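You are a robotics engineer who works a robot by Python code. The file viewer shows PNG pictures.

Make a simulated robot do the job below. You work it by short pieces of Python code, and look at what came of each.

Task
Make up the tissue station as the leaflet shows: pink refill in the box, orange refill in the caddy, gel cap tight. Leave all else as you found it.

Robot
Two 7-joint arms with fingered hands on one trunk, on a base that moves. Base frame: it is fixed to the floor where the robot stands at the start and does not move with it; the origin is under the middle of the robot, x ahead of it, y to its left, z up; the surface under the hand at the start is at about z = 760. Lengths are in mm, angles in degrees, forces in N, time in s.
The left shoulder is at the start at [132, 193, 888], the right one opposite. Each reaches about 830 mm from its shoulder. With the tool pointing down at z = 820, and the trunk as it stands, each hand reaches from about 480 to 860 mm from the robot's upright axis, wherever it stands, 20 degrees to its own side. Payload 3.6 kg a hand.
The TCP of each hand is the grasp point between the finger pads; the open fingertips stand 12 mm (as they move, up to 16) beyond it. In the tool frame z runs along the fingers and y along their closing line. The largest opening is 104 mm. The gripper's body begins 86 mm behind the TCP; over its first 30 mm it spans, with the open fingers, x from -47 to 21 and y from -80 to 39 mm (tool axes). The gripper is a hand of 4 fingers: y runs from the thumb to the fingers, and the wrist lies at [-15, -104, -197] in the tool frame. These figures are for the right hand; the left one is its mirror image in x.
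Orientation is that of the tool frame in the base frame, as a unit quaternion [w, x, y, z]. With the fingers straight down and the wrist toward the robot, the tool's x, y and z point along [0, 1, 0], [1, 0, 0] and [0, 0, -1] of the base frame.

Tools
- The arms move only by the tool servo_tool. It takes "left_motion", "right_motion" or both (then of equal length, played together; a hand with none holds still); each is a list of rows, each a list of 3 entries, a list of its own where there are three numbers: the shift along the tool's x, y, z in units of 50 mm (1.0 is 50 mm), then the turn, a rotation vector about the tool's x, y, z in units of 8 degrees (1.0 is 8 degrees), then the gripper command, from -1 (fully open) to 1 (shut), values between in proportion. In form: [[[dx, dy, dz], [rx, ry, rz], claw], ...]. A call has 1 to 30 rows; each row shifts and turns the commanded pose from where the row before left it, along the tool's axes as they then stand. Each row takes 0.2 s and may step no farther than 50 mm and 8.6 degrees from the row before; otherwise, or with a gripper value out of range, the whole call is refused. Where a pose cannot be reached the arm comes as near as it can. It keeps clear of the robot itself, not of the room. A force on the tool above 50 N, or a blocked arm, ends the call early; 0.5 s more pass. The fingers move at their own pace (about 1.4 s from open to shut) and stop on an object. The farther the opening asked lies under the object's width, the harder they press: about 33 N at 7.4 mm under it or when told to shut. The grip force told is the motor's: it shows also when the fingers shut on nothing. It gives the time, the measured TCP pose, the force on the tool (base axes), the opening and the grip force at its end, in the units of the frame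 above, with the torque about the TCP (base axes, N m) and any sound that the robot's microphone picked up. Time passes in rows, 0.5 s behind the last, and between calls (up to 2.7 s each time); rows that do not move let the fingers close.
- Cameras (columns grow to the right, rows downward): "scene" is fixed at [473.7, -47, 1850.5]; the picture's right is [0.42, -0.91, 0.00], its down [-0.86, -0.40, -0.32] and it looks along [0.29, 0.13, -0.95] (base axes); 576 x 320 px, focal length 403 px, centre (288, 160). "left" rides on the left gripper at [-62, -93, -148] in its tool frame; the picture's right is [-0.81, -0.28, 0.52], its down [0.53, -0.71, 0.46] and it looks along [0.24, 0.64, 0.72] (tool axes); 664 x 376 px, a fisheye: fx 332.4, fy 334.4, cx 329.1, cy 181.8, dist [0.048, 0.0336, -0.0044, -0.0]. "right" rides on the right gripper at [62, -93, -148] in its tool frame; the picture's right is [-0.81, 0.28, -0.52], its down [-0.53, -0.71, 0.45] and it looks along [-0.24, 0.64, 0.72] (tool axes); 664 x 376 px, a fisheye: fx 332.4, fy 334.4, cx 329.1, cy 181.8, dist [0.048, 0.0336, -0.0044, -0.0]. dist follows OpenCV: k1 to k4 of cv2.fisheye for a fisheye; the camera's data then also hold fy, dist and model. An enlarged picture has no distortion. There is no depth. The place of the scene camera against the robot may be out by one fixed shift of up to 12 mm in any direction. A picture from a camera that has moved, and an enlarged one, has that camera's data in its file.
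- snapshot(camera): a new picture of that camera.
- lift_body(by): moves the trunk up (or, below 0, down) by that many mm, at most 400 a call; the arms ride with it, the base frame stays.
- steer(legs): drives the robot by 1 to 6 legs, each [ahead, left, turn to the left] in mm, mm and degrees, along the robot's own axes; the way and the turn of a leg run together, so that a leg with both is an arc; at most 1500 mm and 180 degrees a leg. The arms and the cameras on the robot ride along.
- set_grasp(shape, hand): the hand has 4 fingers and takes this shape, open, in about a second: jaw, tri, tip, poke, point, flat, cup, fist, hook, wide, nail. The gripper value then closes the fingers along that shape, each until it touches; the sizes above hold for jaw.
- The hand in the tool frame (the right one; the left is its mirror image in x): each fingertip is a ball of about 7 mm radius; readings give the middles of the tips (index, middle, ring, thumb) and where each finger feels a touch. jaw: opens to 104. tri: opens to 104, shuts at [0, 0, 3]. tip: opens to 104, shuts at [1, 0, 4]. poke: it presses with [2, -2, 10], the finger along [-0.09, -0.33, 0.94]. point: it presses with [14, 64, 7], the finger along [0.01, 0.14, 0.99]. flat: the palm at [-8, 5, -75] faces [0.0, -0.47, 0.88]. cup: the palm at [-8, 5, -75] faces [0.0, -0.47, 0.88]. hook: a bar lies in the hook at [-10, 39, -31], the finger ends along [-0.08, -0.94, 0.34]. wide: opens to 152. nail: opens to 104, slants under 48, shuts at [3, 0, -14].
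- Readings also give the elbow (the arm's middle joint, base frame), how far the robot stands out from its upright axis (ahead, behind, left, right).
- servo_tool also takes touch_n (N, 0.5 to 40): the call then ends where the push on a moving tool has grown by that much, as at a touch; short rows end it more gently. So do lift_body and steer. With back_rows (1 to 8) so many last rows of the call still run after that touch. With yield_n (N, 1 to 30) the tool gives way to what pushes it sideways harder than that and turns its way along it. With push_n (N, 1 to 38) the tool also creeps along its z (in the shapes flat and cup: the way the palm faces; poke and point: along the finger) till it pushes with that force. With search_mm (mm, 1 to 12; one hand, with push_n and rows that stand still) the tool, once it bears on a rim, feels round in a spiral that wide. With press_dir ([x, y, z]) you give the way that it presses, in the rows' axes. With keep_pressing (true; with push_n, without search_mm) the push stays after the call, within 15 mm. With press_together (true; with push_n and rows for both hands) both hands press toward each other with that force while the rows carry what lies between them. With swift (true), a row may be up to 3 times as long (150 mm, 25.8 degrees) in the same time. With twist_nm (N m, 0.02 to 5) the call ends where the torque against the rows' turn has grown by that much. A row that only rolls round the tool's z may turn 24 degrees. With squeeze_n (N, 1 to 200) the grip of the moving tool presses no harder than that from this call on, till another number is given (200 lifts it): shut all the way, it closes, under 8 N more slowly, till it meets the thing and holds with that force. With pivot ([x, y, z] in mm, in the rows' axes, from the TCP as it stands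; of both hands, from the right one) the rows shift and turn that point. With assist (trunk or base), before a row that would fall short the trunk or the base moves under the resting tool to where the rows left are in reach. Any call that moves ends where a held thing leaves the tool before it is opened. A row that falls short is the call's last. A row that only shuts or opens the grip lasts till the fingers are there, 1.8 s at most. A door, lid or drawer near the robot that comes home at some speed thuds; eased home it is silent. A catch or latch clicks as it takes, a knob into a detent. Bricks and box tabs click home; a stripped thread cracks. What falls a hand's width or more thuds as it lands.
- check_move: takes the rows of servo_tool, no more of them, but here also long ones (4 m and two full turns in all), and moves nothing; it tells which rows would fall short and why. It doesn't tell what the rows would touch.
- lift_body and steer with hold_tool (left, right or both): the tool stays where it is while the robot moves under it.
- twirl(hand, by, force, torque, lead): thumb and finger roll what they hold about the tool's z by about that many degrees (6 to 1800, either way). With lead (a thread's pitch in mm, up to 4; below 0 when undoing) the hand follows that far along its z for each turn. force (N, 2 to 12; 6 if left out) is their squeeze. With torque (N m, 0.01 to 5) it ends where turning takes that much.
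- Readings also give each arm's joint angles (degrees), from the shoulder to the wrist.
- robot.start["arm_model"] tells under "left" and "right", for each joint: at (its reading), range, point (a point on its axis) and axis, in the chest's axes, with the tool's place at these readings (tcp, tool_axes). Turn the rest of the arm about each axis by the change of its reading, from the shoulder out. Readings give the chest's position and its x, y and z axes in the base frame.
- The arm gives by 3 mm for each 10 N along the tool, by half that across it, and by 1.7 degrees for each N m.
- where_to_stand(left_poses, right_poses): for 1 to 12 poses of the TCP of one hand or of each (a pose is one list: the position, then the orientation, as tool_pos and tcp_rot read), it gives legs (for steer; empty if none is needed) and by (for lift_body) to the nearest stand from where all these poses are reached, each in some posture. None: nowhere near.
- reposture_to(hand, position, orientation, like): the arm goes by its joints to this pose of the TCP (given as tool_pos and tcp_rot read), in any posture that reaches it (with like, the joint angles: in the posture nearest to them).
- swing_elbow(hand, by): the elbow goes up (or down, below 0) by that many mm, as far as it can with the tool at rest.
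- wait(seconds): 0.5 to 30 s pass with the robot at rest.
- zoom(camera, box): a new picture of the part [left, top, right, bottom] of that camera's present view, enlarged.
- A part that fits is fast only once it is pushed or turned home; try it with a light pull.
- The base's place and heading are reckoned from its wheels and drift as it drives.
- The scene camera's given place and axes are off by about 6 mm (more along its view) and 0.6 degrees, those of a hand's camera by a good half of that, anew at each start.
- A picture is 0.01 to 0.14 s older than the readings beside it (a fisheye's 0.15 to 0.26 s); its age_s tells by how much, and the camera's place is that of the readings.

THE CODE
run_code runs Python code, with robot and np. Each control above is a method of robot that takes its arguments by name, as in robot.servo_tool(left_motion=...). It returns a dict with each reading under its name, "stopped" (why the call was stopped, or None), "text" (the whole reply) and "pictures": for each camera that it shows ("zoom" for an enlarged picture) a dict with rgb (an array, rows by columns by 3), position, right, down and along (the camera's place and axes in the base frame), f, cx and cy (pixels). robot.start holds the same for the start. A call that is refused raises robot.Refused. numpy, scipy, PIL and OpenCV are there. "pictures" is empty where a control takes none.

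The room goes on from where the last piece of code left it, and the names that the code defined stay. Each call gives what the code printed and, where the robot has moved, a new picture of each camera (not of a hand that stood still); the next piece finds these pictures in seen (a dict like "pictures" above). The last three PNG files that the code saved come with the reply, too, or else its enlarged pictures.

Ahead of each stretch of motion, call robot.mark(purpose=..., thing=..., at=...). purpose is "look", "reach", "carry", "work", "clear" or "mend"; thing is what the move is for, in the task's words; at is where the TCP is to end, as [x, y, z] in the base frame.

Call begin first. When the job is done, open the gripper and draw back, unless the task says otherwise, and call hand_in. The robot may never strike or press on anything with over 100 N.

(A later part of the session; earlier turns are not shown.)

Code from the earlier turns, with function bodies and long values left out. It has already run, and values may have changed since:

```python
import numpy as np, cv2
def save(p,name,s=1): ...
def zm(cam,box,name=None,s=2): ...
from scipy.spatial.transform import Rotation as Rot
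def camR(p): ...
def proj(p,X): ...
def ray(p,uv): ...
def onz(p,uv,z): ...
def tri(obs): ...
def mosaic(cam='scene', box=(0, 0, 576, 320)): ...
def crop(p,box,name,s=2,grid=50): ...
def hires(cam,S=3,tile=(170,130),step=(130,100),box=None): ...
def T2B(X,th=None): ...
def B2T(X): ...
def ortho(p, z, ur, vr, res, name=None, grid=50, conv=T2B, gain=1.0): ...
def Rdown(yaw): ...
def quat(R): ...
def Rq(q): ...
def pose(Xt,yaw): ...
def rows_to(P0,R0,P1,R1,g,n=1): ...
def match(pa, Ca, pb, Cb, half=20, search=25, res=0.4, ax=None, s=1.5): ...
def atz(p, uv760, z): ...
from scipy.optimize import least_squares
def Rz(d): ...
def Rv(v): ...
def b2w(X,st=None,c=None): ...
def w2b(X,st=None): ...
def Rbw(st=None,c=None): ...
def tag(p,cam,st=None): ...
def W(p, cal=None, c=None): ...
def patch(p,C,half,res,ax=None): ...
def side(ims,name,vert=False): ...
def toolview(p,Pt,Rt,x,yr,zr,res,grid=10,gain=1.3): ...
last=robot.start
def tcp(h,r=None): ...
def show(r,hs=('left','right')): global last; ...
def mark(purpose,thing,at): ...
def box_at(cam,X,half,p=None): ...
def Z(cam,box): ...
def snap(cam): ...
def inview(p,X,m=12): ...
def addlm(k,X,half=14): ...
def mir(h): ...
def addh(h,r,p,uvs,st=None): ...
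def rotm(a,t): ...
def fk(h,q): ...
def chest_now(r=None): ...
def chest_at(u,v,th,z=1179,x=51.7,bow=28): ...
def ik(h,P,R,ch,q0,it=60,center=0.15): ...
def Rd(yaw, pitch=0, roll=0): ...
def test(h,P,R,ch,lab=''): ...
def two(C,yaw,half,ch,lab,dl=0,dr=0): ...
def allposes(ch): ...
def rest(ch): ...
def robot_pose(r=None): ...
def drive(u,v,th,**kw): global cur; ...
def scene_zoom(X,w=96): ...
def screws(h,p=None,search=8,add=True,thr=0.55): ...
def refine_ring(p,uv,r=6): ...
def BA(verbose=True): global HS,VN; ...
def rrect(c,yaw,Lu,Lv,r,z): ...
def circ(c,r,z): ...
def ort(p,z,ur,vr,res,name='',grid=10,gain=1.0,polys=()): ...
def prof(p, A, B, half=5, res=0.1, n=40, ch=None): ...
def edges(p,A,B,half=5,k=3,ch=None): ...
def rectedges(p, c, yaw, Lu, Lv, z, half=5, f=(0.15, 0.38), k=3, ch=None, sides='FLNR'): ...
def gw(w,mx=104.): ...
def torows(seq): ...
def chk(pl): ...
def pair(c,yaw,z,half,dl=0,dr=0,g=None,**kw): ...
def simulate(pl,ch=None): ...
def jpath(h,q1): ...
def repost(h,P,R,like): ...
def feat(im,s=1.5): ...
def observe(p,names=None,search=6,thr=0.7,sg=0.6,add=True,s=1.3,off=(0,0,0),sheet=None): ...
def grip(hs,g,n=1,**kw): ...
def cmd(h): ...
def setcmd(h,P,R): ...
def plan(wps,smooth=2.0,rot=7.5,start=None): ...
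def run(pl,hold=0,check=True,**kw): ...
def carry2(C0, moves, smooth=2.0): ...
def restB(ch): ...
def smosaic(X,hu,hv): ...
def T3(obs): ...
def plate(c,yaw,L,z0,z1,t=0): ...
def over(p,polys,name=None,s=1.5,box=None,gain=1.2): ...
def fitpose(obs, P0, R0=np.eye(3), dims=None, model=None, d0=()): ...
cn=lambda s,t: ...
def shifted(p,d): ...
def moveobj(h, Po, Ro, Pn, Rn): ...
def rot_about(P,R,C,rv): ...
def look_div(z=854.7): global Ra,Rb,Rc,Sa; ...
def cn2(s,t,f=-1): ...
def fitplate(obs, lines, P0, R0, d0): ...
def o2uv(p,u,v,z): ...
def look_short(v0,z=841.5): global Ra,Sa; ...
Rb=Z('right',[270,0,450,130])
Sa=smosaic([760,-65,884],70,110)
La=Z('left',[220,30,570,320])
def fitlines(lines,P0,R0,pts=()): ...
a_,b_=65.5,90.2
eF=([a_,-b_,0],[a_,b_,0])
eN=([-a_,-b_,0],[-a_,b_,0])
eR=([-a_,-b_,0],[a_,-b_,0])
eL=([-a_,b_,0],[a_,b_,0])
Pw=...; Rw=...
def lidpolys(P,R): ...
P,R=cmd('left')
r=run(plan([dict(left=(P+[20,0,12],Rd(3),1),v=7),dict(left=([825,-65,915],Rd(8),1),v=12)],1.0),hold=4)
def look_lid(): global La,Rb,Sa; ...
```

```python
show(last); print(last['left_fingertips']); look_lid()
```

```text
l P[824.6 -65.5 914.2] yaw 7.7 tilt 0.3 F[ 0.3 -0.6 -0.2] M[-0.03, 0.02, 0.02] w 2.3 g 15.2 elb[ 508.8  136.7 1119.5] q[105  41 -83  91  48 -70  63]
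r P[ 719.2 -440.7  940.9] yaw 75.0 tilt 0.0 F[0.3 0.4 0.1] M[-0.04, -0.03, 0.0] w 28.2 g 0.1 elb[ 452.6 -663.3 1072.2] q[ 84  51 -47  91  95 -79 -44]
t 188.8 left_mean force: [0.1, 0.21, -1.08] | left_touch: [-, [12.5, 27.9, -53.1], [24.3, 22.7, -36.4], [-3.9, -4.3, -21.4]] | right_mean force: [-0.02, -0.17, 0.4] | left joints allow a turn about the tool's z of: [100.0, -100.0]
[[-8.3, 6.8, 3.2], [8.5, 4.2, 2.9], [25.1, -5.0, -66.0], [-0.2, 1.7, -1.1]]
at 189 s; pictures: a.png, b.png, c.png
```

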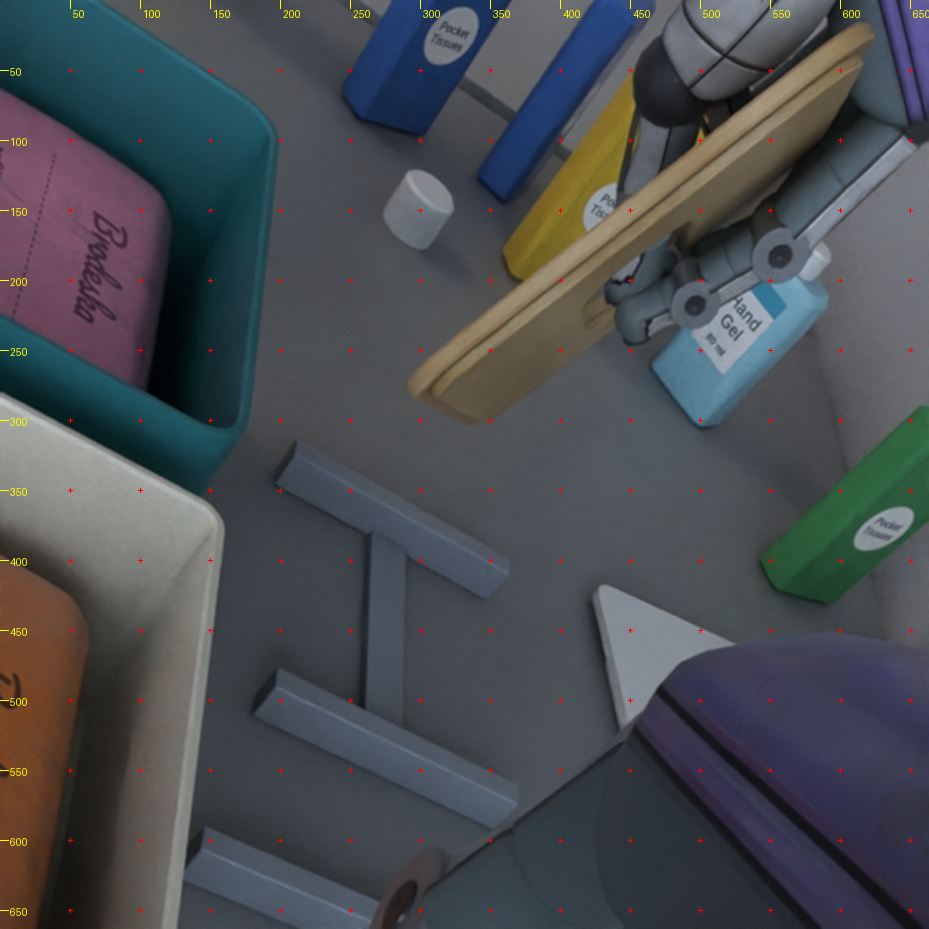

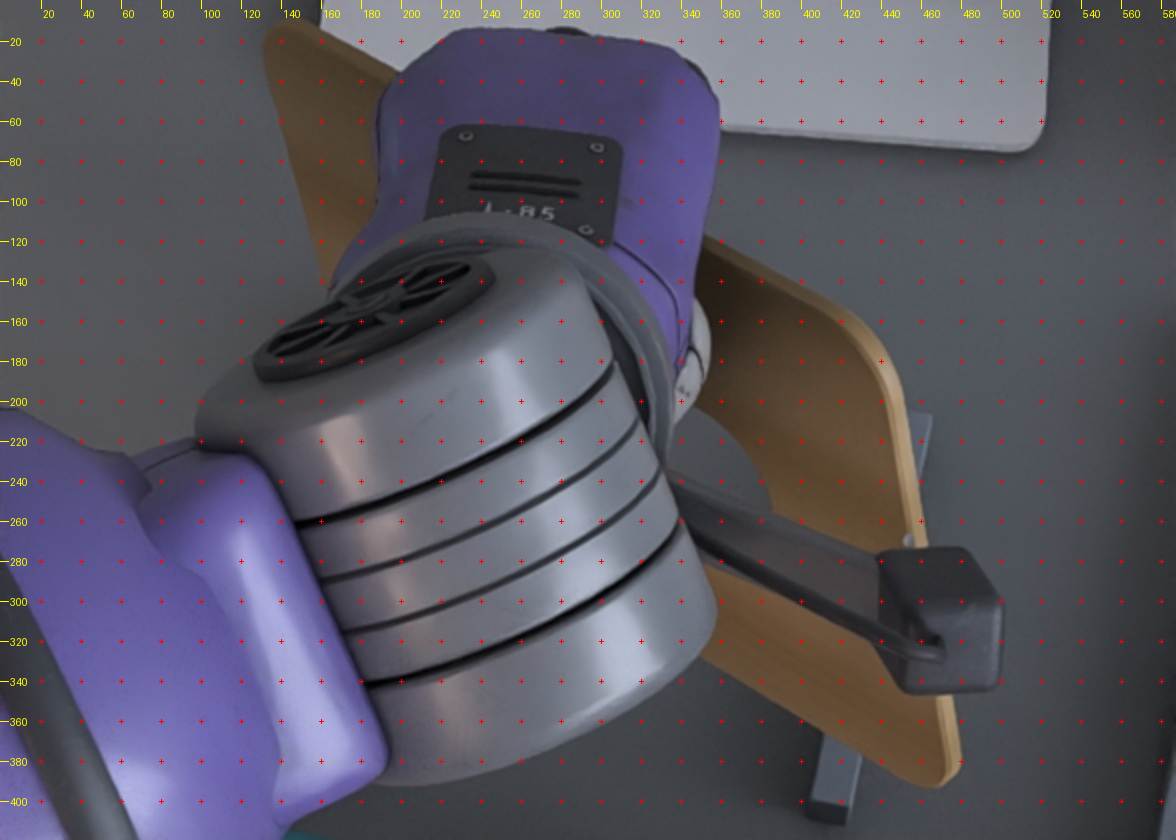

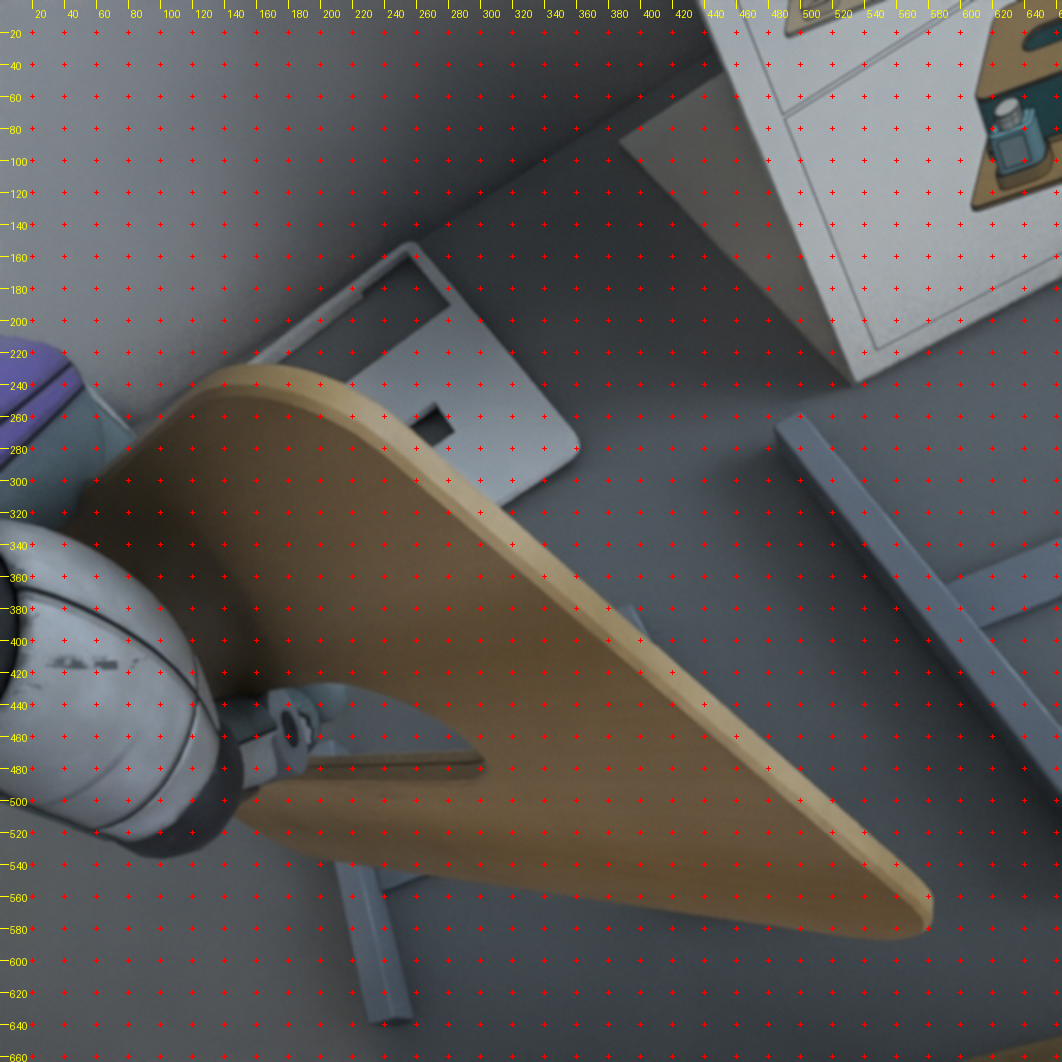

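```python
print(eR,eN,eF,eL)
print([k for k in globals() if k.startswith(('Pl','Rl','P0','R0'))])
def E(e,z=0): return ([e[0][0],e[0][1],z],[e[1][0],e[1][1],z])
lines=[]
# La: right edge (top-face edge = inner boundary between lit edge and top face)
for uv in [(300/1,320),(400,407),(480,478),(560,548)]: lines.append((La,uv,*eR))
for uv in [(300,554),(400,568),(500,582)]: lines.append((La,uv,*eN))
for uv in [(200,38),(370,128),(400,143)]: pass
for uv in [(145,75),(160,130)]: lines.append((Sa,uv,*eL))
for uv in [(380,345),(420,370)]: lines.append((Sa,uv,*eN))
for uv in [(450,230),(470,340)]: lines.append((Sa,uv,*eR))
for uv in [(360,126),(400,147),(180,29)]: lines.append((Sa,uv,*eF))
for uv in [(350,220),(450,138),(550,58)]: lines.append((Rb,uv,*eR))
R0=Rot.from_euler('ZYX',[-22,-66,-25],degrees=True).as_matrix()
Pl_,Rl_=fitlines(lines,np.array([824,-65,914.]),R0)
side([over(La,lidpolys(Pl_,Rl_),s=1),over(Sa,lidpolys(Pl_,Rl_),s=1.3),over(Rb,lidpolys(Pl_,Rl_),s=1)],'a.png')
print(Rl_)
```

```text
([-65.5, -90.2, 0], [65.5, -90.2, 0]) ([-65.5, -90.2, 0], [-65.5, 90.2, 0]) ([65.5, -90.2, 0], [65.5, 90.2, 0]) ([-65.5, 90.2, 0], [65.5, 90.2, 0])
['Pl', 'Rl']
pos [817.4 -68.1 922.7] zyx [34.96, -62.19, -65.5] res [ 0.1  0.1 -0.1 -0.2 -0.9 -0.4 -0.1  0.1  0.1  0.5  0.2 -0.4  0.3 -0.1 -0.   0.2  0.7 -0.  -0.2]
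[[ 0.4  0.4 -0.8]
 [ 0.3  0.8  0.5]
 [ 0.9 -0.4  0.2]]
at 189 s; pictures: none, as the robot has not moved
```

View /tmp/a.png

```text
The path /tmp/a.png does not exist. Please provide a valid path.
```

```python
import os;print(os.getcwd())
over(La,lidpolys(Pl_,Rl_),'d.png',s=1.5);over(Sa,lidpolys(Pl_,Rl_),'e.png',s=1.8);over(Rb,lidpolys(Pl_,Rl_),'f.png',s=1.5)
print(np.round(Rl_,3).tolist())
Pt,Rt=tcp('left');print(Rt.T@(Pl_-Pt),np.round(Rt.T@Rl_,3).tolist())
print(np.array([[sx*65.5,sy*90.2,0] for sx in(-1,1) for sy in (-1,1)])@Rl_.T+Pl_)
```

```text
/workdir/runs/start0
[[0.382, 0.422, -0.822], [0.267, 0.801, 0.536], [0.884, -0.425, 0.193]]
[-1.6 -7.5 -8.4] [[0.216, 0.736, 0.641], [0.411, 0.527, -0.744], [-0.886, 0.424, -0.189]]
[[ 754.3 -157.8  903. ]
 [ 830.4  -13.3  826.4]
 [ 804.4 -122.8 1018.9]
 [ 880.5   21.7  942.3]]
at 189 s; pictures: d.png, e.png, f.png
```

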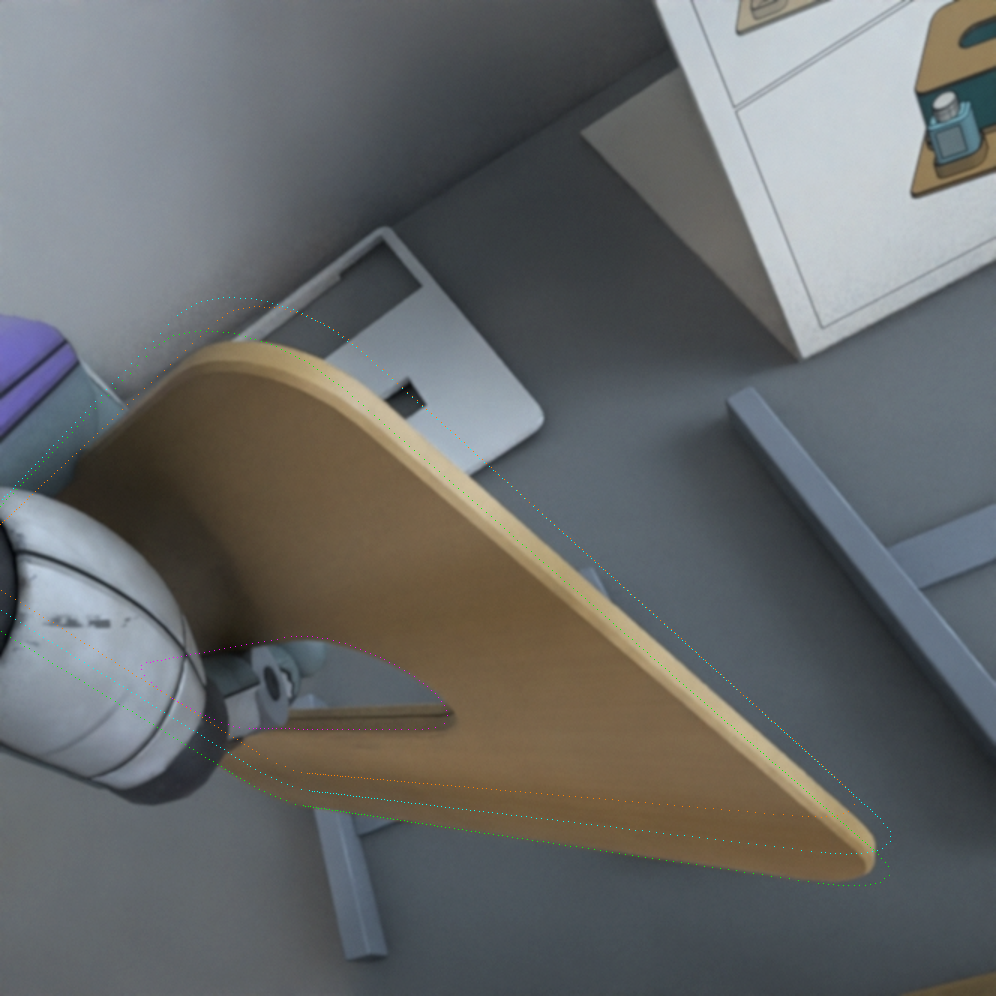

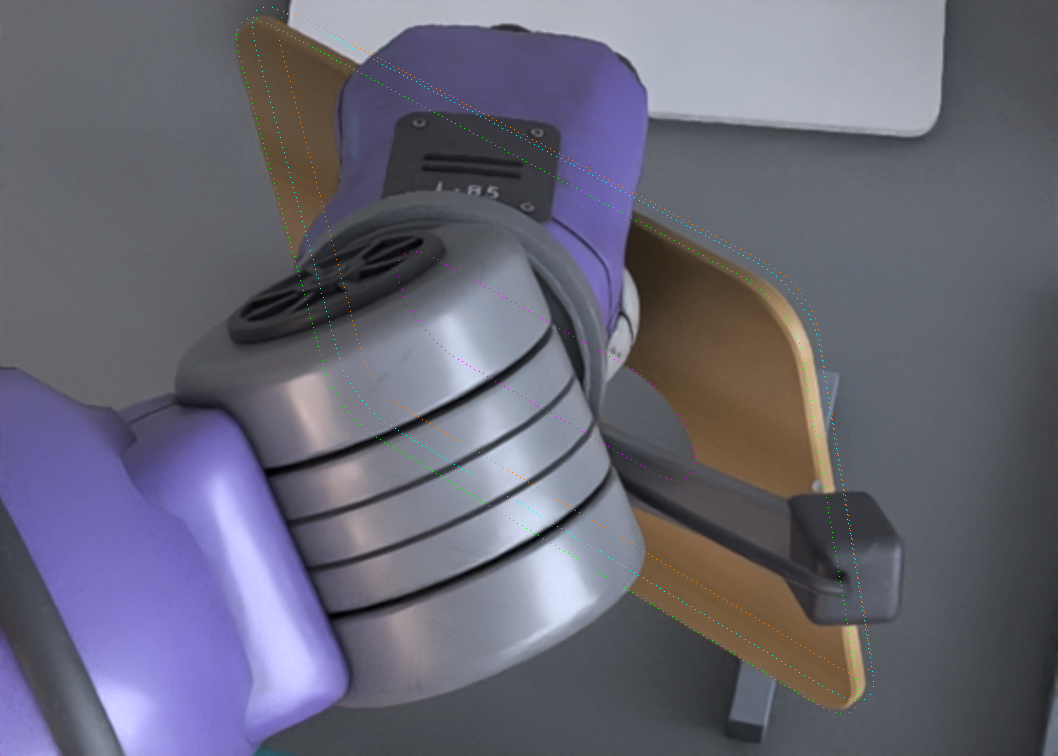

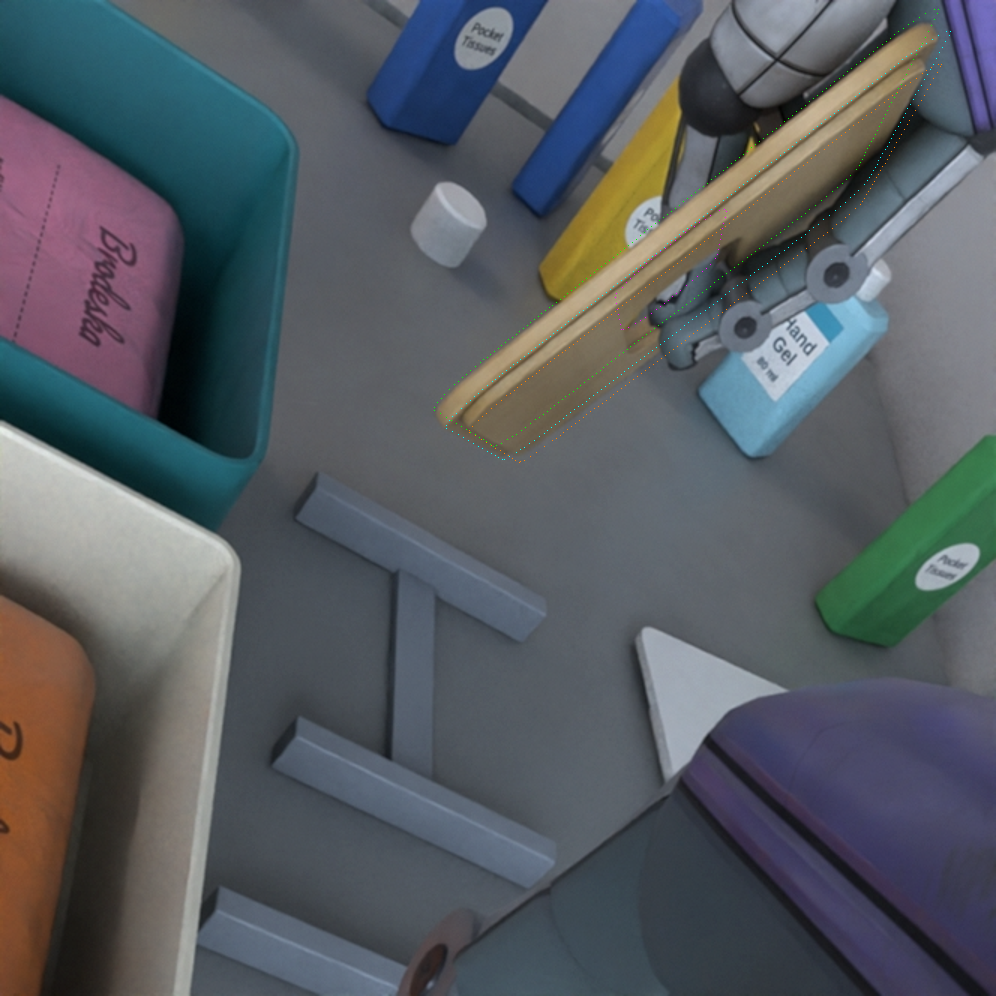

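```python
def lidpose(th,ue,ve=-68,ze=776,yaw=0):
    R=Rz(yaw)@Rv([0,-th,0]); pts=np.array([[-65.5,0,-5],[-61.5,0,-9],[-65.5,0,0]])@R.T; lo=pts[np.argmin(pts[:,2])]
    return np.array([ue,ve,ze])-lo,R
for th in (79,72,65):
    Pn,Rn=lidpose(th,808);P,R=moveobj('left',Pl_,Rl_,Pn,Rn)
    print(th,Pn,P,np.round(R,2).tolist())
    pl=plan([dict(left=(P,R,1),v=12,rot=4)]);print(chk(pl));simulate(pl)
print(robot.start['arm_model']['left'].keys() if isinstance(robot.start['arm_model']['left'],dict) else robot.start['arm_model']['left'])
print(robot.start['arm_model']['left'])
```

```text
79 [815.6 -68.  841.3] [821.  -59.1 837.1] [[-0.59, 0.81, 0.02], [0.73, 0.53, 0.42], [0.33, 0.27, -0.91]]
12 rows: every row is in reach
True
left least margin 18 lowest elbow 1068 end [ 97.  20. -92.  74.  22. -97.  88.]
72 [823.5 -68.  839.8] [828.3 -59.1 835. ] [[-0.55, 0.83, -0.09], [0.73, 0.53, 0.42], [0.4, 0.17, -0.9]]
12 rows: every row is in reach
True
left least margin 20 lowest elbow 1077 end [100.  16. -92.  65.  28. -95.  81.]
65 [831.1 -68.  837.5] [835.4 -59.1 832.1] [[-0.49, 0.85, -0.2], [0.73, 0.53, 0.42], [0.46, 0.06, -0.88]]
12 rows: every row is in reach
True
left least margin 23 lowest elbow 1083 end [101.  12. -92.  54.  34. -92.  73.]
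dict_keys(['at', 'range', 'point', 'axis', 'slides', 'tcp', 'tool_axes'])
{'at': [25.59, 84.25, 80.51, 104.93, 93.44, -115.17, 10.24], 'range': [[-66.0, 170.0], [-23.0, 147.0], [-147.0, 147.0], [2.0, 144.0], [-164.0, 164.0], [-115.0, 115.0], [-172.0, 172.0]], 'point': [[20.0, 124.6, 0.0], [20.0, 192.6, 0.0], [24.1, 285.7, -8.5], [25.5, 505.9, -0.3], [-0.9, 519.9, 91.6], [-55.2, 488.3, 277.2], [-0.9, 488.3, 268.3]], 'axis': [[0.0, -1.0, 0.0], [0.9019, 0.0, 0.4319], [-0.0433, -0.995, 0.0904], [0.9604, -0.0165, 0.2781], [0.277, 0.1609, -0.9473], [-0.0285, -0.9841, -0.1755], [-0.9871, 0.0, 0.1603]], 'slides': [False, False, False, False, False, False, False], 'tcp': [156.7, 473.3, 207.0], 'tool_axes': [[0.0, 1.0, 0.0], [0.722, -0.0001, 0.6919], [0.6919, 0.0, -0.722]]}
at 189 s; pictures: scene
```

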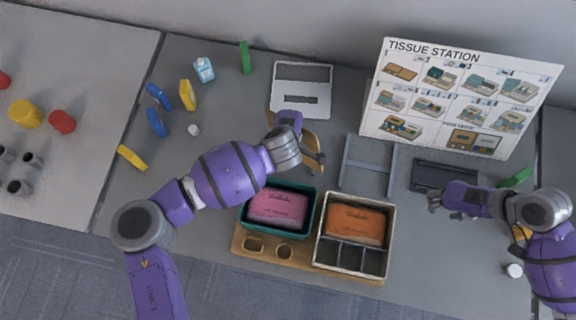

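```python
Pn,Rn=lidpose(73,808,ze=782);P,R=moveobj('left',Pl_,Rl_,Pn,Rn)
mark('mend','wooden lid',P)
pl=plan([dict(left=(P+[0,0,18],R,1),v=12,rot=4),dict(left=(P,R,1),v=7)])
r=run(pl,hold=3)
print(r['left_fingertips'])
def look_lid2():
    global Rb,Sa,La
    P,R=tcp('left');uv=proj(W(snap('right')),P+[0,0,-10]);x,y=int(uv[0]),int(max(uv[1],85))
    Rb=Z('right',[x-85,y-85,x+85,y+85]);La=Z('left',[220,30,570,320])
look_lid2()
over(La,lidpolys(Pn,Rn),'d.png',s=1.5);over(Rb,lidpolys(Pn,Rn),'f.png',s=1.5)
```

```text
14 rows: every row is in reach
l P[824.1 -60.  838.9] yaw 32.1 tilt 25.6 F[ 0.3 -0.6 -1. ] M[0.03, -0.03, -0.04] w 2.3 g 15.1 elb[ 556.4   16.1 1083. ] q[102  17 -95  68  30 -95  83]
t 192.3 left_mean force: [-0.1, -0.01, -0.78] | left_touch: [-, [13.4, 27.7, -53.7], [24.0, 22.9, -36.5], [-3.3, -4.2, -21.4]] | right_mean force: [0.05, 0.46, -0.14] | left joints allow a turn about the tool's z of: [120.0, -40.0]
  off l [-3.2 -1.  -2.5] [-0.02, 0.48, -0.38]
[[-8.3, 6.8, 3.2], [8.5, 4.2, 2.9], [25.1, -5.0, -66.0], [-0.2, 1.7, -1.1]]
at 192 s; pictures: scene, left, d.png, f.png
```

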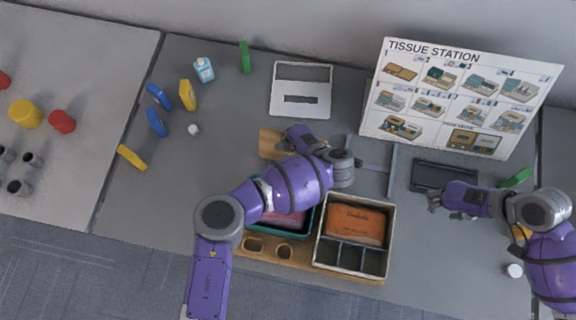

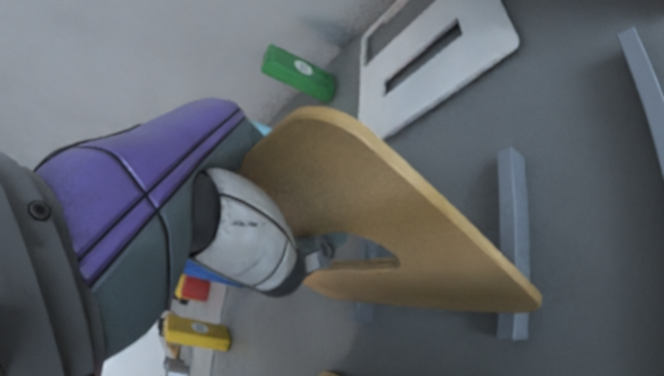

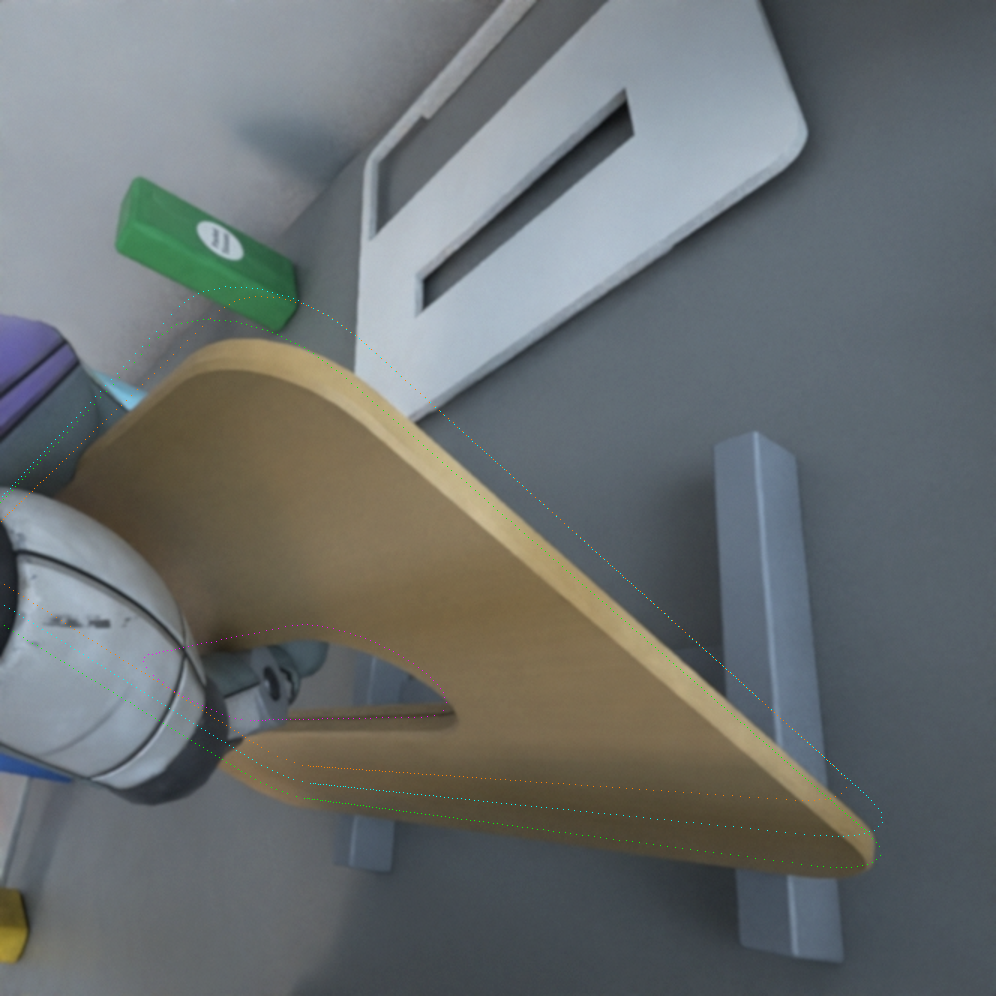

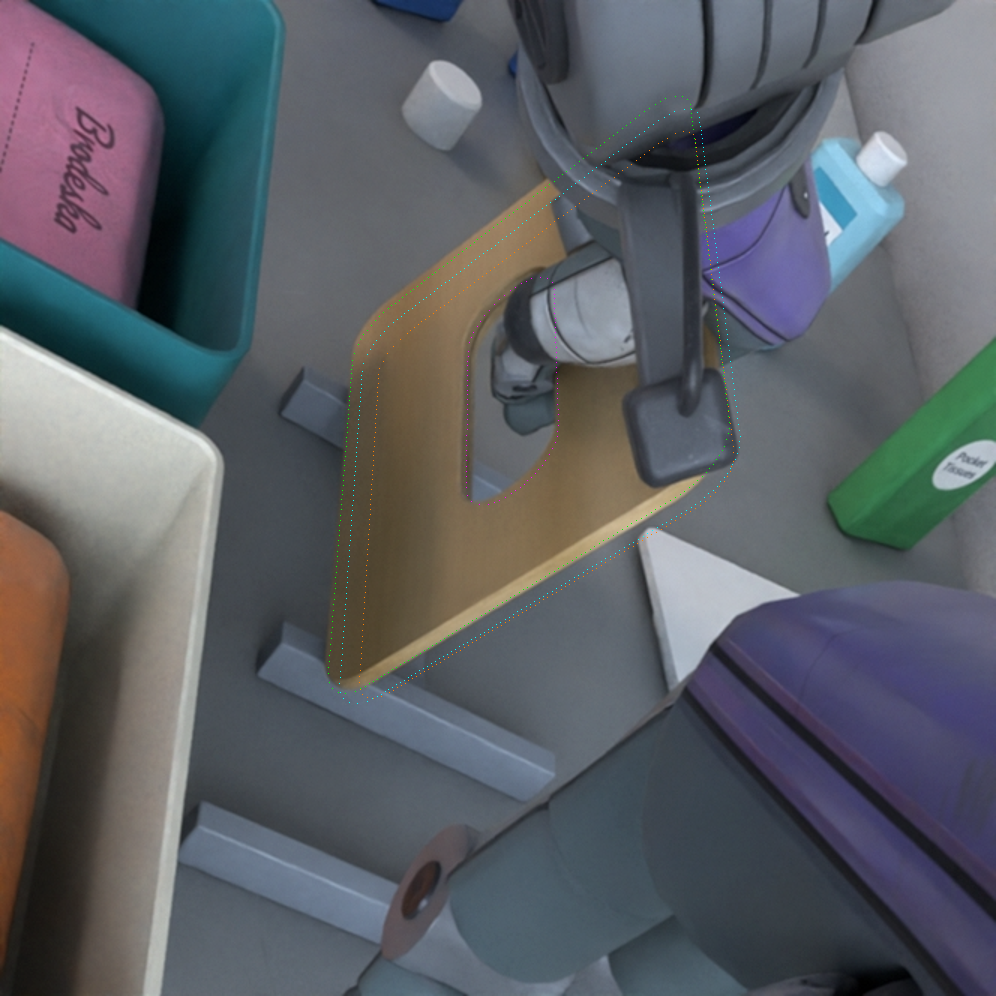

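```python
Pt,Rt=tcp('left')
Pt0,Rt0=np.array([824.6,-65.5,914.2]),None
# lid pose now, from the rigid hold
Pc,Rc=cmd('left');D=Rt@Rc.T;Pl2=Pt+D@(Pn-Pc);Rl2=D@Rn
print(Pl2,np.array([[-65.5,y,-5] for y in(-62,62)])@Rl2.T+Pl2)
REL=(Rt.T@(Pl2-Pt),Rt.T@Rl2)
def hand_for(Po,Ro): R=Ro@REL[1].T;return Po-R@REL[0],R
ch=chest_now();print(ch)
for th in (60,55,50,45,40,30):
    P,R=hand_for(*lidpose(th,806));test('left',P,R,ch,f'th{th}');test('left',[940,-60,785],R,ch,'  end');print(np.round(R[2],2))
print('stand D')
chD=chest_at(350,-230,0)
for th in (50,40,30,20):
    P,R=hand_for(*lidpose(th,806));test('left',P,R,chD,f'th{th}');test('left',[940,-60,785],R,chD,'  end');print(np.round(R[2],2))
```

```text
[819.2 -68.9 843.7] [[ 803.8 -130.9  779.7]
 [ 804.7   -6.9  779.7]]
(array([ 243.1, -241.8, 1181.3]), array([[ 0.9,  0. ,  0.5],
       [-0. ,  1. ,  0. ],
       [-0.5,  0. ,  0.9]]))
  th60      l err   0.0 margin  22 (j6) q[ 96   7 -78  45  24 -93  61] elb[ 554.  -39. 1062.]
    end     l err  61.6 margin  24 (j4) q[ 94   1 -70  26  14 -70  57] elb[ 551.  -71. 1056.]
[ 0.5 -0.  -0.9]
  th55      l err   0.0 margin  23 (j2) q[ 98   0 -75  28  24 -88  52] elb[ 556.  -79. 1072.]
    end     l err  76.6 margin   7 (j4) q[ 97  -8 -43   9 -10 -70  46] elb[ 554. -114. 1081.]
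[ 0.5 -0.1 -0.8]
  th50      l err  11.8 margin  17 (j4) q[ 99  -4 -73  19  24 -86  46] elb[ 556. -101. 1080.]
    end     l err  93.8 margin  19 (j4) q[ 97  -1 -74  21  21 -80  47] elb[ 555.  -85. 1070.]
[ 0.6 -0.2 -0.8]
  th45      l err  26.7 margin  22 (j2) q[ 98  -1 -73  24  26 -89  44] elb[ 557.  -85. 1076.]
    end     l err  88.8 margin   8 (j4) q[ 99  -6 -74  10  24 -71  42] elb[ 554. -108. 1079.]
[ 0.6 -0.2 -0.8]
  th40      l err  32.2 margin   9 (j4) q[ 98  -8 -49  11   4 -85  36] elb[ 555. -117. 1088.]
    end     l err 102.4 margin   8 (j4) q[ 99  -6 -74  10  26 -74  38] elb[ 555. -109. 1082.]
[ 0.6 -0.3 -0.7]
  th30      l err  60.5 margin   8 (j4) q[ 97 -11  -6  10 -36 -87  26] elb[ 556. -113. 1089.]
    end     l err 124.2 margin   8 (j4) q[100  -6 -75  10  29 -78  31] elb[ 556. -108. 1085.]
[ 0.7 -0.4 -0.6]
stand D
  th50      l err   0.0 margin  13 (j6) q[ 112   21 -112   88   62 -102   90] elb[ 718.   47. 1128.]
    end     l err   0.0 margin  17 (j6) q[ 95   8 -85  49  34 -98  62] elb[ 707.  -21. 1047.]
[ 0.6 -0.2 -0.8]
  th40      l err   0.0 margin  14 (j6) q[ 110   17 -111   77   67 -101   78] elb[ 721.   29. 1119.]
    end     l err   0.0 margin  20 (j2) q[ 95  -3 -79  24  33 -94  46] elb[ 707.  -83. 1055.]
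[ 0.6 -0.3 -0.7]
  th30      l err   0.0 margin  12 (j6) q[ 107   12 -109   62   70 -103   64] elb[ 722.    1. 1100.]
    end     l err  23.1 margin  15 (j4) q[ 93  -7 -53  17   8 -97  33] elb[ 704. -101. 1055.]
[ 0.7 -0.4 -0.6]
  th20      l err   0.0 margin   9 (j6) q[ 100    4 -102   41   65 -106   46] elb[ 716.  -43. 1069.]
    end     l err  47.9 margin   5 (j4) q[ 98 -10 -81   7  39 -96  27] elb[ 704. -121. 1069.]
[ 0.7 -0.6 -0.5]
at 192 s; pictures: none, as the robot has not moved
```

```python
print(last['text']);print(robot_pose())
s=snap('scene');crop(s,(60,170,460,320),'a.png',3,20)
```

```text
t: 192.3
left_tool_pos: [820.6, 106.3, 838.9]
left_tcp_rot: [-0.154, 0.367, 0.903, 0.159]
left_ft_force: [0.4, -0.5, -1.0]
left_mean force: [-0.1, -0.01, -0.78]
left_moment: [0.03, -0.02, -0.04]
left_width: 2.3
left_grasp_force: 15.1
left_shape: tri
left_fingertips: [[-8.3, 6.8, 3.2], [8.5, 4.2, 2.9], [25.1, -5.0, -66.0], [-0.2, 1.7, -1.1]]
left_touch: [-, [13.4, 27.7, -53.7], [24.0, 22.9, -36.5], [-3.3, -4.2, -21.4]]
left_joint angles: [101.5, 17.4, -94.7, 67.9, 30.3, -95.3, 83.0]
left_elbow: [543.1, 127.5, 1083.0]
right_tool_pos: [793.9, -287.5, 940.7]
right_tcp_rot: [0.0, 0.03, 1.0, -0.001]
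right_ft_force: [0.0, 0.2, 0.1]
right_mean force: [0.05, 0.46, -0.14]
right_moment: [0.01, -0.02, -0.01]
right_width: 28.2
right_grasp_force: 0.0
right_shape: tri
right_fingertips: [[9.7, 22.4, 3.8], [-8.7, 22.0, 4.3], [-25.1, -7.4, -56.4], [-0.5, -22.6, 3.4]]
right_joint angles: [84.3, 50.6, -46.7, 91.3, 94.9, -78.9, -44.1]
right_elbow: [575.2, -557.4, 1069.3]
left joints allow a turn about the tool's z of: [120.0, -40.0]
trunk travel left (down, up): [-406.0, 130.0]
robot x, y, heading: [236.3, -199.3, 11.6]
stands out: [683.0, 260.0, 327.0, 497.0]
chest position: [287.6, -187.8, 1181.3]
chest axes: [[0.8667, 0.1766, -0.4666], [-0.1996, 0.9799, 0.0], [0.4572, 0.0932, 0.8845]]
[ 190.5 -242.8    0.1]
at 192 s; pictures: a.png
```

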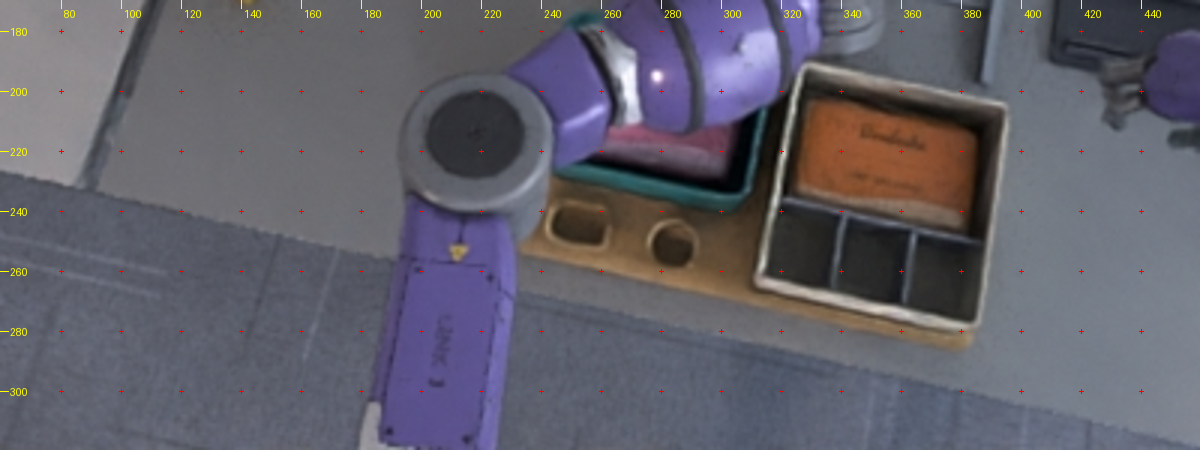

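```python
for st in [(320,-150,0),(340,-150,0),(340,-200,0),(350,-230,0)]:
    c=chest_at(*st);print(st)
    P,R=hand_for(*lidpose(73,806,ze=780));test('left',P,R,c,'now')
    P,R=hand_for(*lidpose(50,806));test('left',P,R,c,'th50');test('left',[940,-60,785],R,c,'  end')
    for nm,cc,z in (('pick',(868,-68),786),('up',(760,-66),900),('place',(669,-65.5),866)):
        p=pair(cc,0,z,69)
        for h in ('left','right'): test(h,p[h][0],p[h][1],c,nm)
    test('left',[1047,-43,771],Rd(8),c,'white pick');test('right',[1047,-43,771],Rd(8),c,'white pick')
    test('left',[640,-266,860],Rd(180),c,'white pl');test('right',[640,-266,860],Rd(180),c,'white pl')
```

```text
(320, -150, 0)
  now       l err   0.0 margin   8 (j2) q[  48  -15  -29   93  -58 -104   36] elb[513. -50. 897.]
  th50      l err   0.0 margin  12 (j6) q[ 109    5 -109   68   62 -103   85] elb[ 697.   43. 1112.]
    end     l err  16.3 margin  13 (j2) q[ 95 -10 -77  25  25 -91  57] elb[ 669.  -41. 1056.]
  pick      l err   0.0 margin  35 (j6) q[ 74  31 -43  68  84 -80 -72] elb[605. 185. 992.]
  pick      r err   0.0 margin  37 (j2) q[ 78  14 -51  65  74 -73 -58] elb[ 637. -394.  984.]
  up        l err   0.0 margin  35 (j4) q[ 73  53 -44 109  94 -78 -47] elb[ 549.  278. 1038.]
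  up        r err   0.0 margin  37 (j4) q[ 85  31 -62 107  81 -72 -25] elb[ 633. -482. 1030.]
  place     l err   0.0 margin  17 (j4) q[ 48  58 -29 127  87 -75 -43] elb[ 473.  300. 1011.]
  place     r err   0.0 margin  19 (j4) q[ 69  34 -57 125  67 -76 -16] elb[ 581. -495.  974.]
  white pickl err   0.0 margin  27 (j2) q[ 90   4 -57  31  27 -49  40] elb[ 673.   41. 1036.]
  white pickr err  47.7 margin   0 (j2) q[ 95 -23 -41   4   9 -37  32] elb[ 656. -203. 1082.]
  white pl  l err   0.0 margin  21 (j2) q[101  -2 -91  81 110 -92 -96] elb[ 686.    2. 1078.]
  white pl  r err   0.0 margin  22 (j6) q[ 103   39  -94  112  110  -93 -107] elb[ 641. -517. 1102.]
(340, -150, 0)
  now       l err   0.0 margin   8 (j6) q[ 116    9 -119   98   57 -107  121] elb[ 721.   65. 1145.]
  th50      l err   0.0 margin  13 (j6) q[ 111    6 -112   75   66 -102   90] elb[ 719.   50. 1123.]
    end     l err   1.0 margin   6 (j2) q[ 96 -17 -76  11  25 -87  55] elb[ 680.  -77. 1065.]
  pick      l err   0.0 margin  35 (j6) q[ 70  33 -40  75  82 -80 -69] elb[608. 195. 981.]
  pick      r err   0.0 margin  38 (j2) q[ 74  15 -48  72  70 -75 -55] elb[ 642. -402.  969.]
  up        l err   0.0 margin  31 (j4) q[ 69  54 -41 113  94 -78 -45] elb[ 555.  285. 1034.]
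  up        r err   0.0 margin  33 (j4) q[ 84  33 -62 111  80 -72 -22] elb[ 647. -490. 1028.]
  place     l err   0.0 margin  13 (j4) q[ 43  60 -26 131  86 -75 -42] elb[ 478.  305. 1013.]
  place     r err   0.0 margin  15 (j4) q[ 68  34 -58 129  65 -76 -13] elb[ 594. -498.  970.]
  white pickl err   0.0 margin  33 (j2) q[ 86  10 -57  46  24 -56  46] elb[ 680.   73. 1016.]
  white pickr err  28.3 margin   0 (j2) q[ 93 -23 -43   8  10 -39  33] elb[ 673. -203. 1073.]
  white pl  l err   0.0 margin  22 (j2) q[100  -1 -91  86 109 -90 -93] elb[ 706.    5. 1074.]
  white pl  r err   0.0 margin  23 (j6) q[ 102   41  -93  117  109  -92 -104] elb[ 655. -523. 1098.]
(340, -200, 0)
  now       l err   0.0 margin  11 (j2) q[  41  -12  -24  104  -58 -101   29] elb[505. -83. 881.]
  th50      l err   0.0 margin  13 (j6) q[ 112   15 -112   82   63 -102   89] elb[ 715.   47. 1125.]
    end     l err   0.0 margin  20 (j6) q[ 94   0 -82  37  30 -95  59] elb[ 696.  -37. 1048.]
  pick      l err   0.0 margin  37 (j6) q[ 73  40 -47  71  92 -78 -75] elb[ 603.  177. 1006.]
  pick      r err   0.0 margin  35 (j2) q[ 81  12 -61  68  77 -66 -50] elb[ 665. -432.  993.]
  up        l err   0.0 margin  33 (j4) q[ 64  59 -35 111  98 -80 -53] elb[ 530.  252. 1043.]
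  up        r err   0.0 margin  37 (j4) q[ 84  23 -62 107  74 -74 -18] elb[ 663. -493. 1015.]
  place     l err   0.0 margin  16 (j4) q[ 32  65 -14 128  93 -74 -52] elb[ 448.  273. 1035.]
  place     r err   0.0 margin  20 (j4) q[ 72  26 -64 124  61 -76  -8] elb[ 621. -505.  968.]
  white pickl err   0.0 margin  39 (j2) q[ 84  16 -54  49  26 -55  40] elb[ 672.   55. 1010.]
  white pickr err  63.6 margin   0 (j2) q[ 92 -23 -45  10   6 -40  40] elb[ 669. -252. 1065.]
  white pl  l err   0.0 margin  26 (j6) q[101   8 -92  95 110 -89 -93] elb[ 708.    6. 1077.]
  white pl  r err   0.0 margin  25 (j6) q[102  32 -93 113 110 -90 -99] elb[ 679. -531. 1091.]
(350, -230, 0)
  now       l err   0.0 margin  13 (j2) q[ 38 -10 -21 109 -57 -99  26] elb[ 501. -102.  874.]
  th50      l err   0.0 margin  13 (j6) q[ 112   21 -112   88   62 -102   90] elb[ 718.   47. 1128.]
    end     l err   0.0 margin  17 (j6) q[ 95   8 -85  49  34 -98  62] elb[ 707.  -21. 1047.]
  pick      l err   0.0 margin  32 (j6) q[ 68  41 -38  72  88 -83 -78] elb[598. 152. 995.]
  pick      r err   0.0 margin  32 (j2) q[ 81   9 -63  67  75 -65 -46] elb[ 677. -445.  993.]
  up        l err   0.0 margin  34 (j4) q[ 59  63 -30 110 101 -81 -57] elb[ 519.  235. 1051.]
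  up        r err   0.0 margin  38 (j4) q[ 86  19 -66 106  72 -73 -14] elb[ 682. -502. 1018.]
  place     l err   0.0 margin  17 (j4) q[ 21  69  -3 127  98 -73 -58] elb[ 434.  253. 1053.]
  place     r err   0.0 margin  21 (j4) q[ 73  21 -68 123  57 -76  -4] elb[ 642. -508.  966.]
  white pickl err   0.0 margin  43 (j2) q[ 81  20 -51  55  27 -56  38] elb[ 669.   50. 1002.]
  white pickr err 119.4 margin   6 (j2) q[ 93 -17 -80  18  31 -46  52] elb[ 683. -303. 1050.]
  white pl  l err   0.0 margin  27 (j6) q[101  13 -92 102 109 -88 -92] elb[ 715.    6. 1077.]
  white pl  r err   0.0 margin  26 (j6) q[101  26 -93 112 109 -89 -95] elb[ 699. -536. 1085.]
at 192 s; pictures: none, as the robot has not moved
```

```python
P,R=hand_for(*lidpose(61,806,ze=786))
mark('mend','wooden lid',P)
r=run(plan([dict(left=(P,R,1),v=8,rot=3)]))
r=drive(328,-200,0,hold_tool='left')
print(r['text'])
```

```text
6 rows: every row is in reach
l P[834.7 -59.6 837.9] yaw 31.5 tilt 29.9 F[ 1.1  0.1 -1.1] M[-0.02, 0.0, 0.0] w 2.1 g 15.0 elb[ 559.8  -25.6 1087.1] q[102  10 -92  50  37 -92  67]
t 193.8 left_touch: [-, [12.9, 28.0, -53.3], [23.5, 24.5, -40.1], [-4.1, -4.3, -22.1]] | left joints allow a turn about the tool's z of: [90.0, -20.0]
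  off l [-2.5 -0.5 -2.2] [-0.12, 0.22, -0.46]
l P[840.1 -60.3 839.7] yaw 31.4 tilt 30.3 F[-0.5 -0.2 -1. ] M[0.04, -0.02, -0.01] w 2.1 g 14.7 elb[ 686.    73.3 1072.4] q[  98   20  -93   92   39 -115   89]
r P[ 861.2 -398.1  940.5] yaw 74.9 tilt 0.1 F[-0.3  0.2  0.2] M[0.02, 0.03, 0.01] w 28.2 g 0.1 elb[ 591.9 -618.4 1073.2] q[ 84  50 -47  91  95 -79 -44]
t 197.4 left_touch: [-, [12.0, 28.4, -53.5], [24.2, 23.6, -40.0], [-3.4, -4.6, -21.9]]
robot [ 331.4 -199.9   -0.1] chest [418.2, -116.8, 1183.2] out [579.0, 260.0, 336.0, 497.0]
t: 197.4
left_tool_pos: [836.3, 109.2, 839.7]
left_tcp_rot: [-0.24, 0.386, 0.885, 0.104]
left_ft_force: [-0.5, -0.3, -1.0]
left_moment: [0.04, -0.01, -0.01]
left_width: 2.1
left_grasp_force: 14.7
left_shape: tri
left_fingertips: [[-7.9, 6.0, 3.3], [7.7, 4.9, 2.6], [25.1, -5.0, -66.0], [-1.1, 0.4, -1.2]]
left_touch: [-, [12.0, 28.4, -53.5], [24.2, 23.6, -40.0], [-3.4, -4.6, -21.9]]
left_joint angles: [98.2, 20.5, -92.9, 91.7, 39.2, -115.3, 89.3]
left_elbow: [658.7, 209.4, 1072.4]
right_tool_pos: [924.5, -217.5, 940.5]
right_tcp_rot: [0.0, 0.031, 1.0, -0.001]
right_ft_force: [-0.3, 0.1, 0.2]
right_moment: [0.01, 0.03, 0.01]
right_width: 28.2
right_grasp_force: 0.1
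right_shape: tri
right_fingertips: [[9.7, 22.4, 3.8], [-8.7, 22.0, 4.3], [-25.1, -7.4, -56.4], [-0.5, -22.6, 3.4]]
right_joint angles: [84.1, 50.5, -46.8, 91.2, 94.9, -78.7, -44.3]
right_elbow: [704.6, -487.2, 1073.2]
trunk travel left (down, up): [-407.0, 129.0]
robot x, y, heading: [365.8, -129.1, 11.4]
stands out: [579.0, 260.0, 336.0, 497.0]
chest position: [418.2, -116.8, 1183.2]
chest axes: [[0.868, 0.1755, -0.4646], [-0.1982, 0.9802, -0.0001], [0.4553, 0.0922, 0.8855]]
at 197 s; pictures: scene, right, left
```

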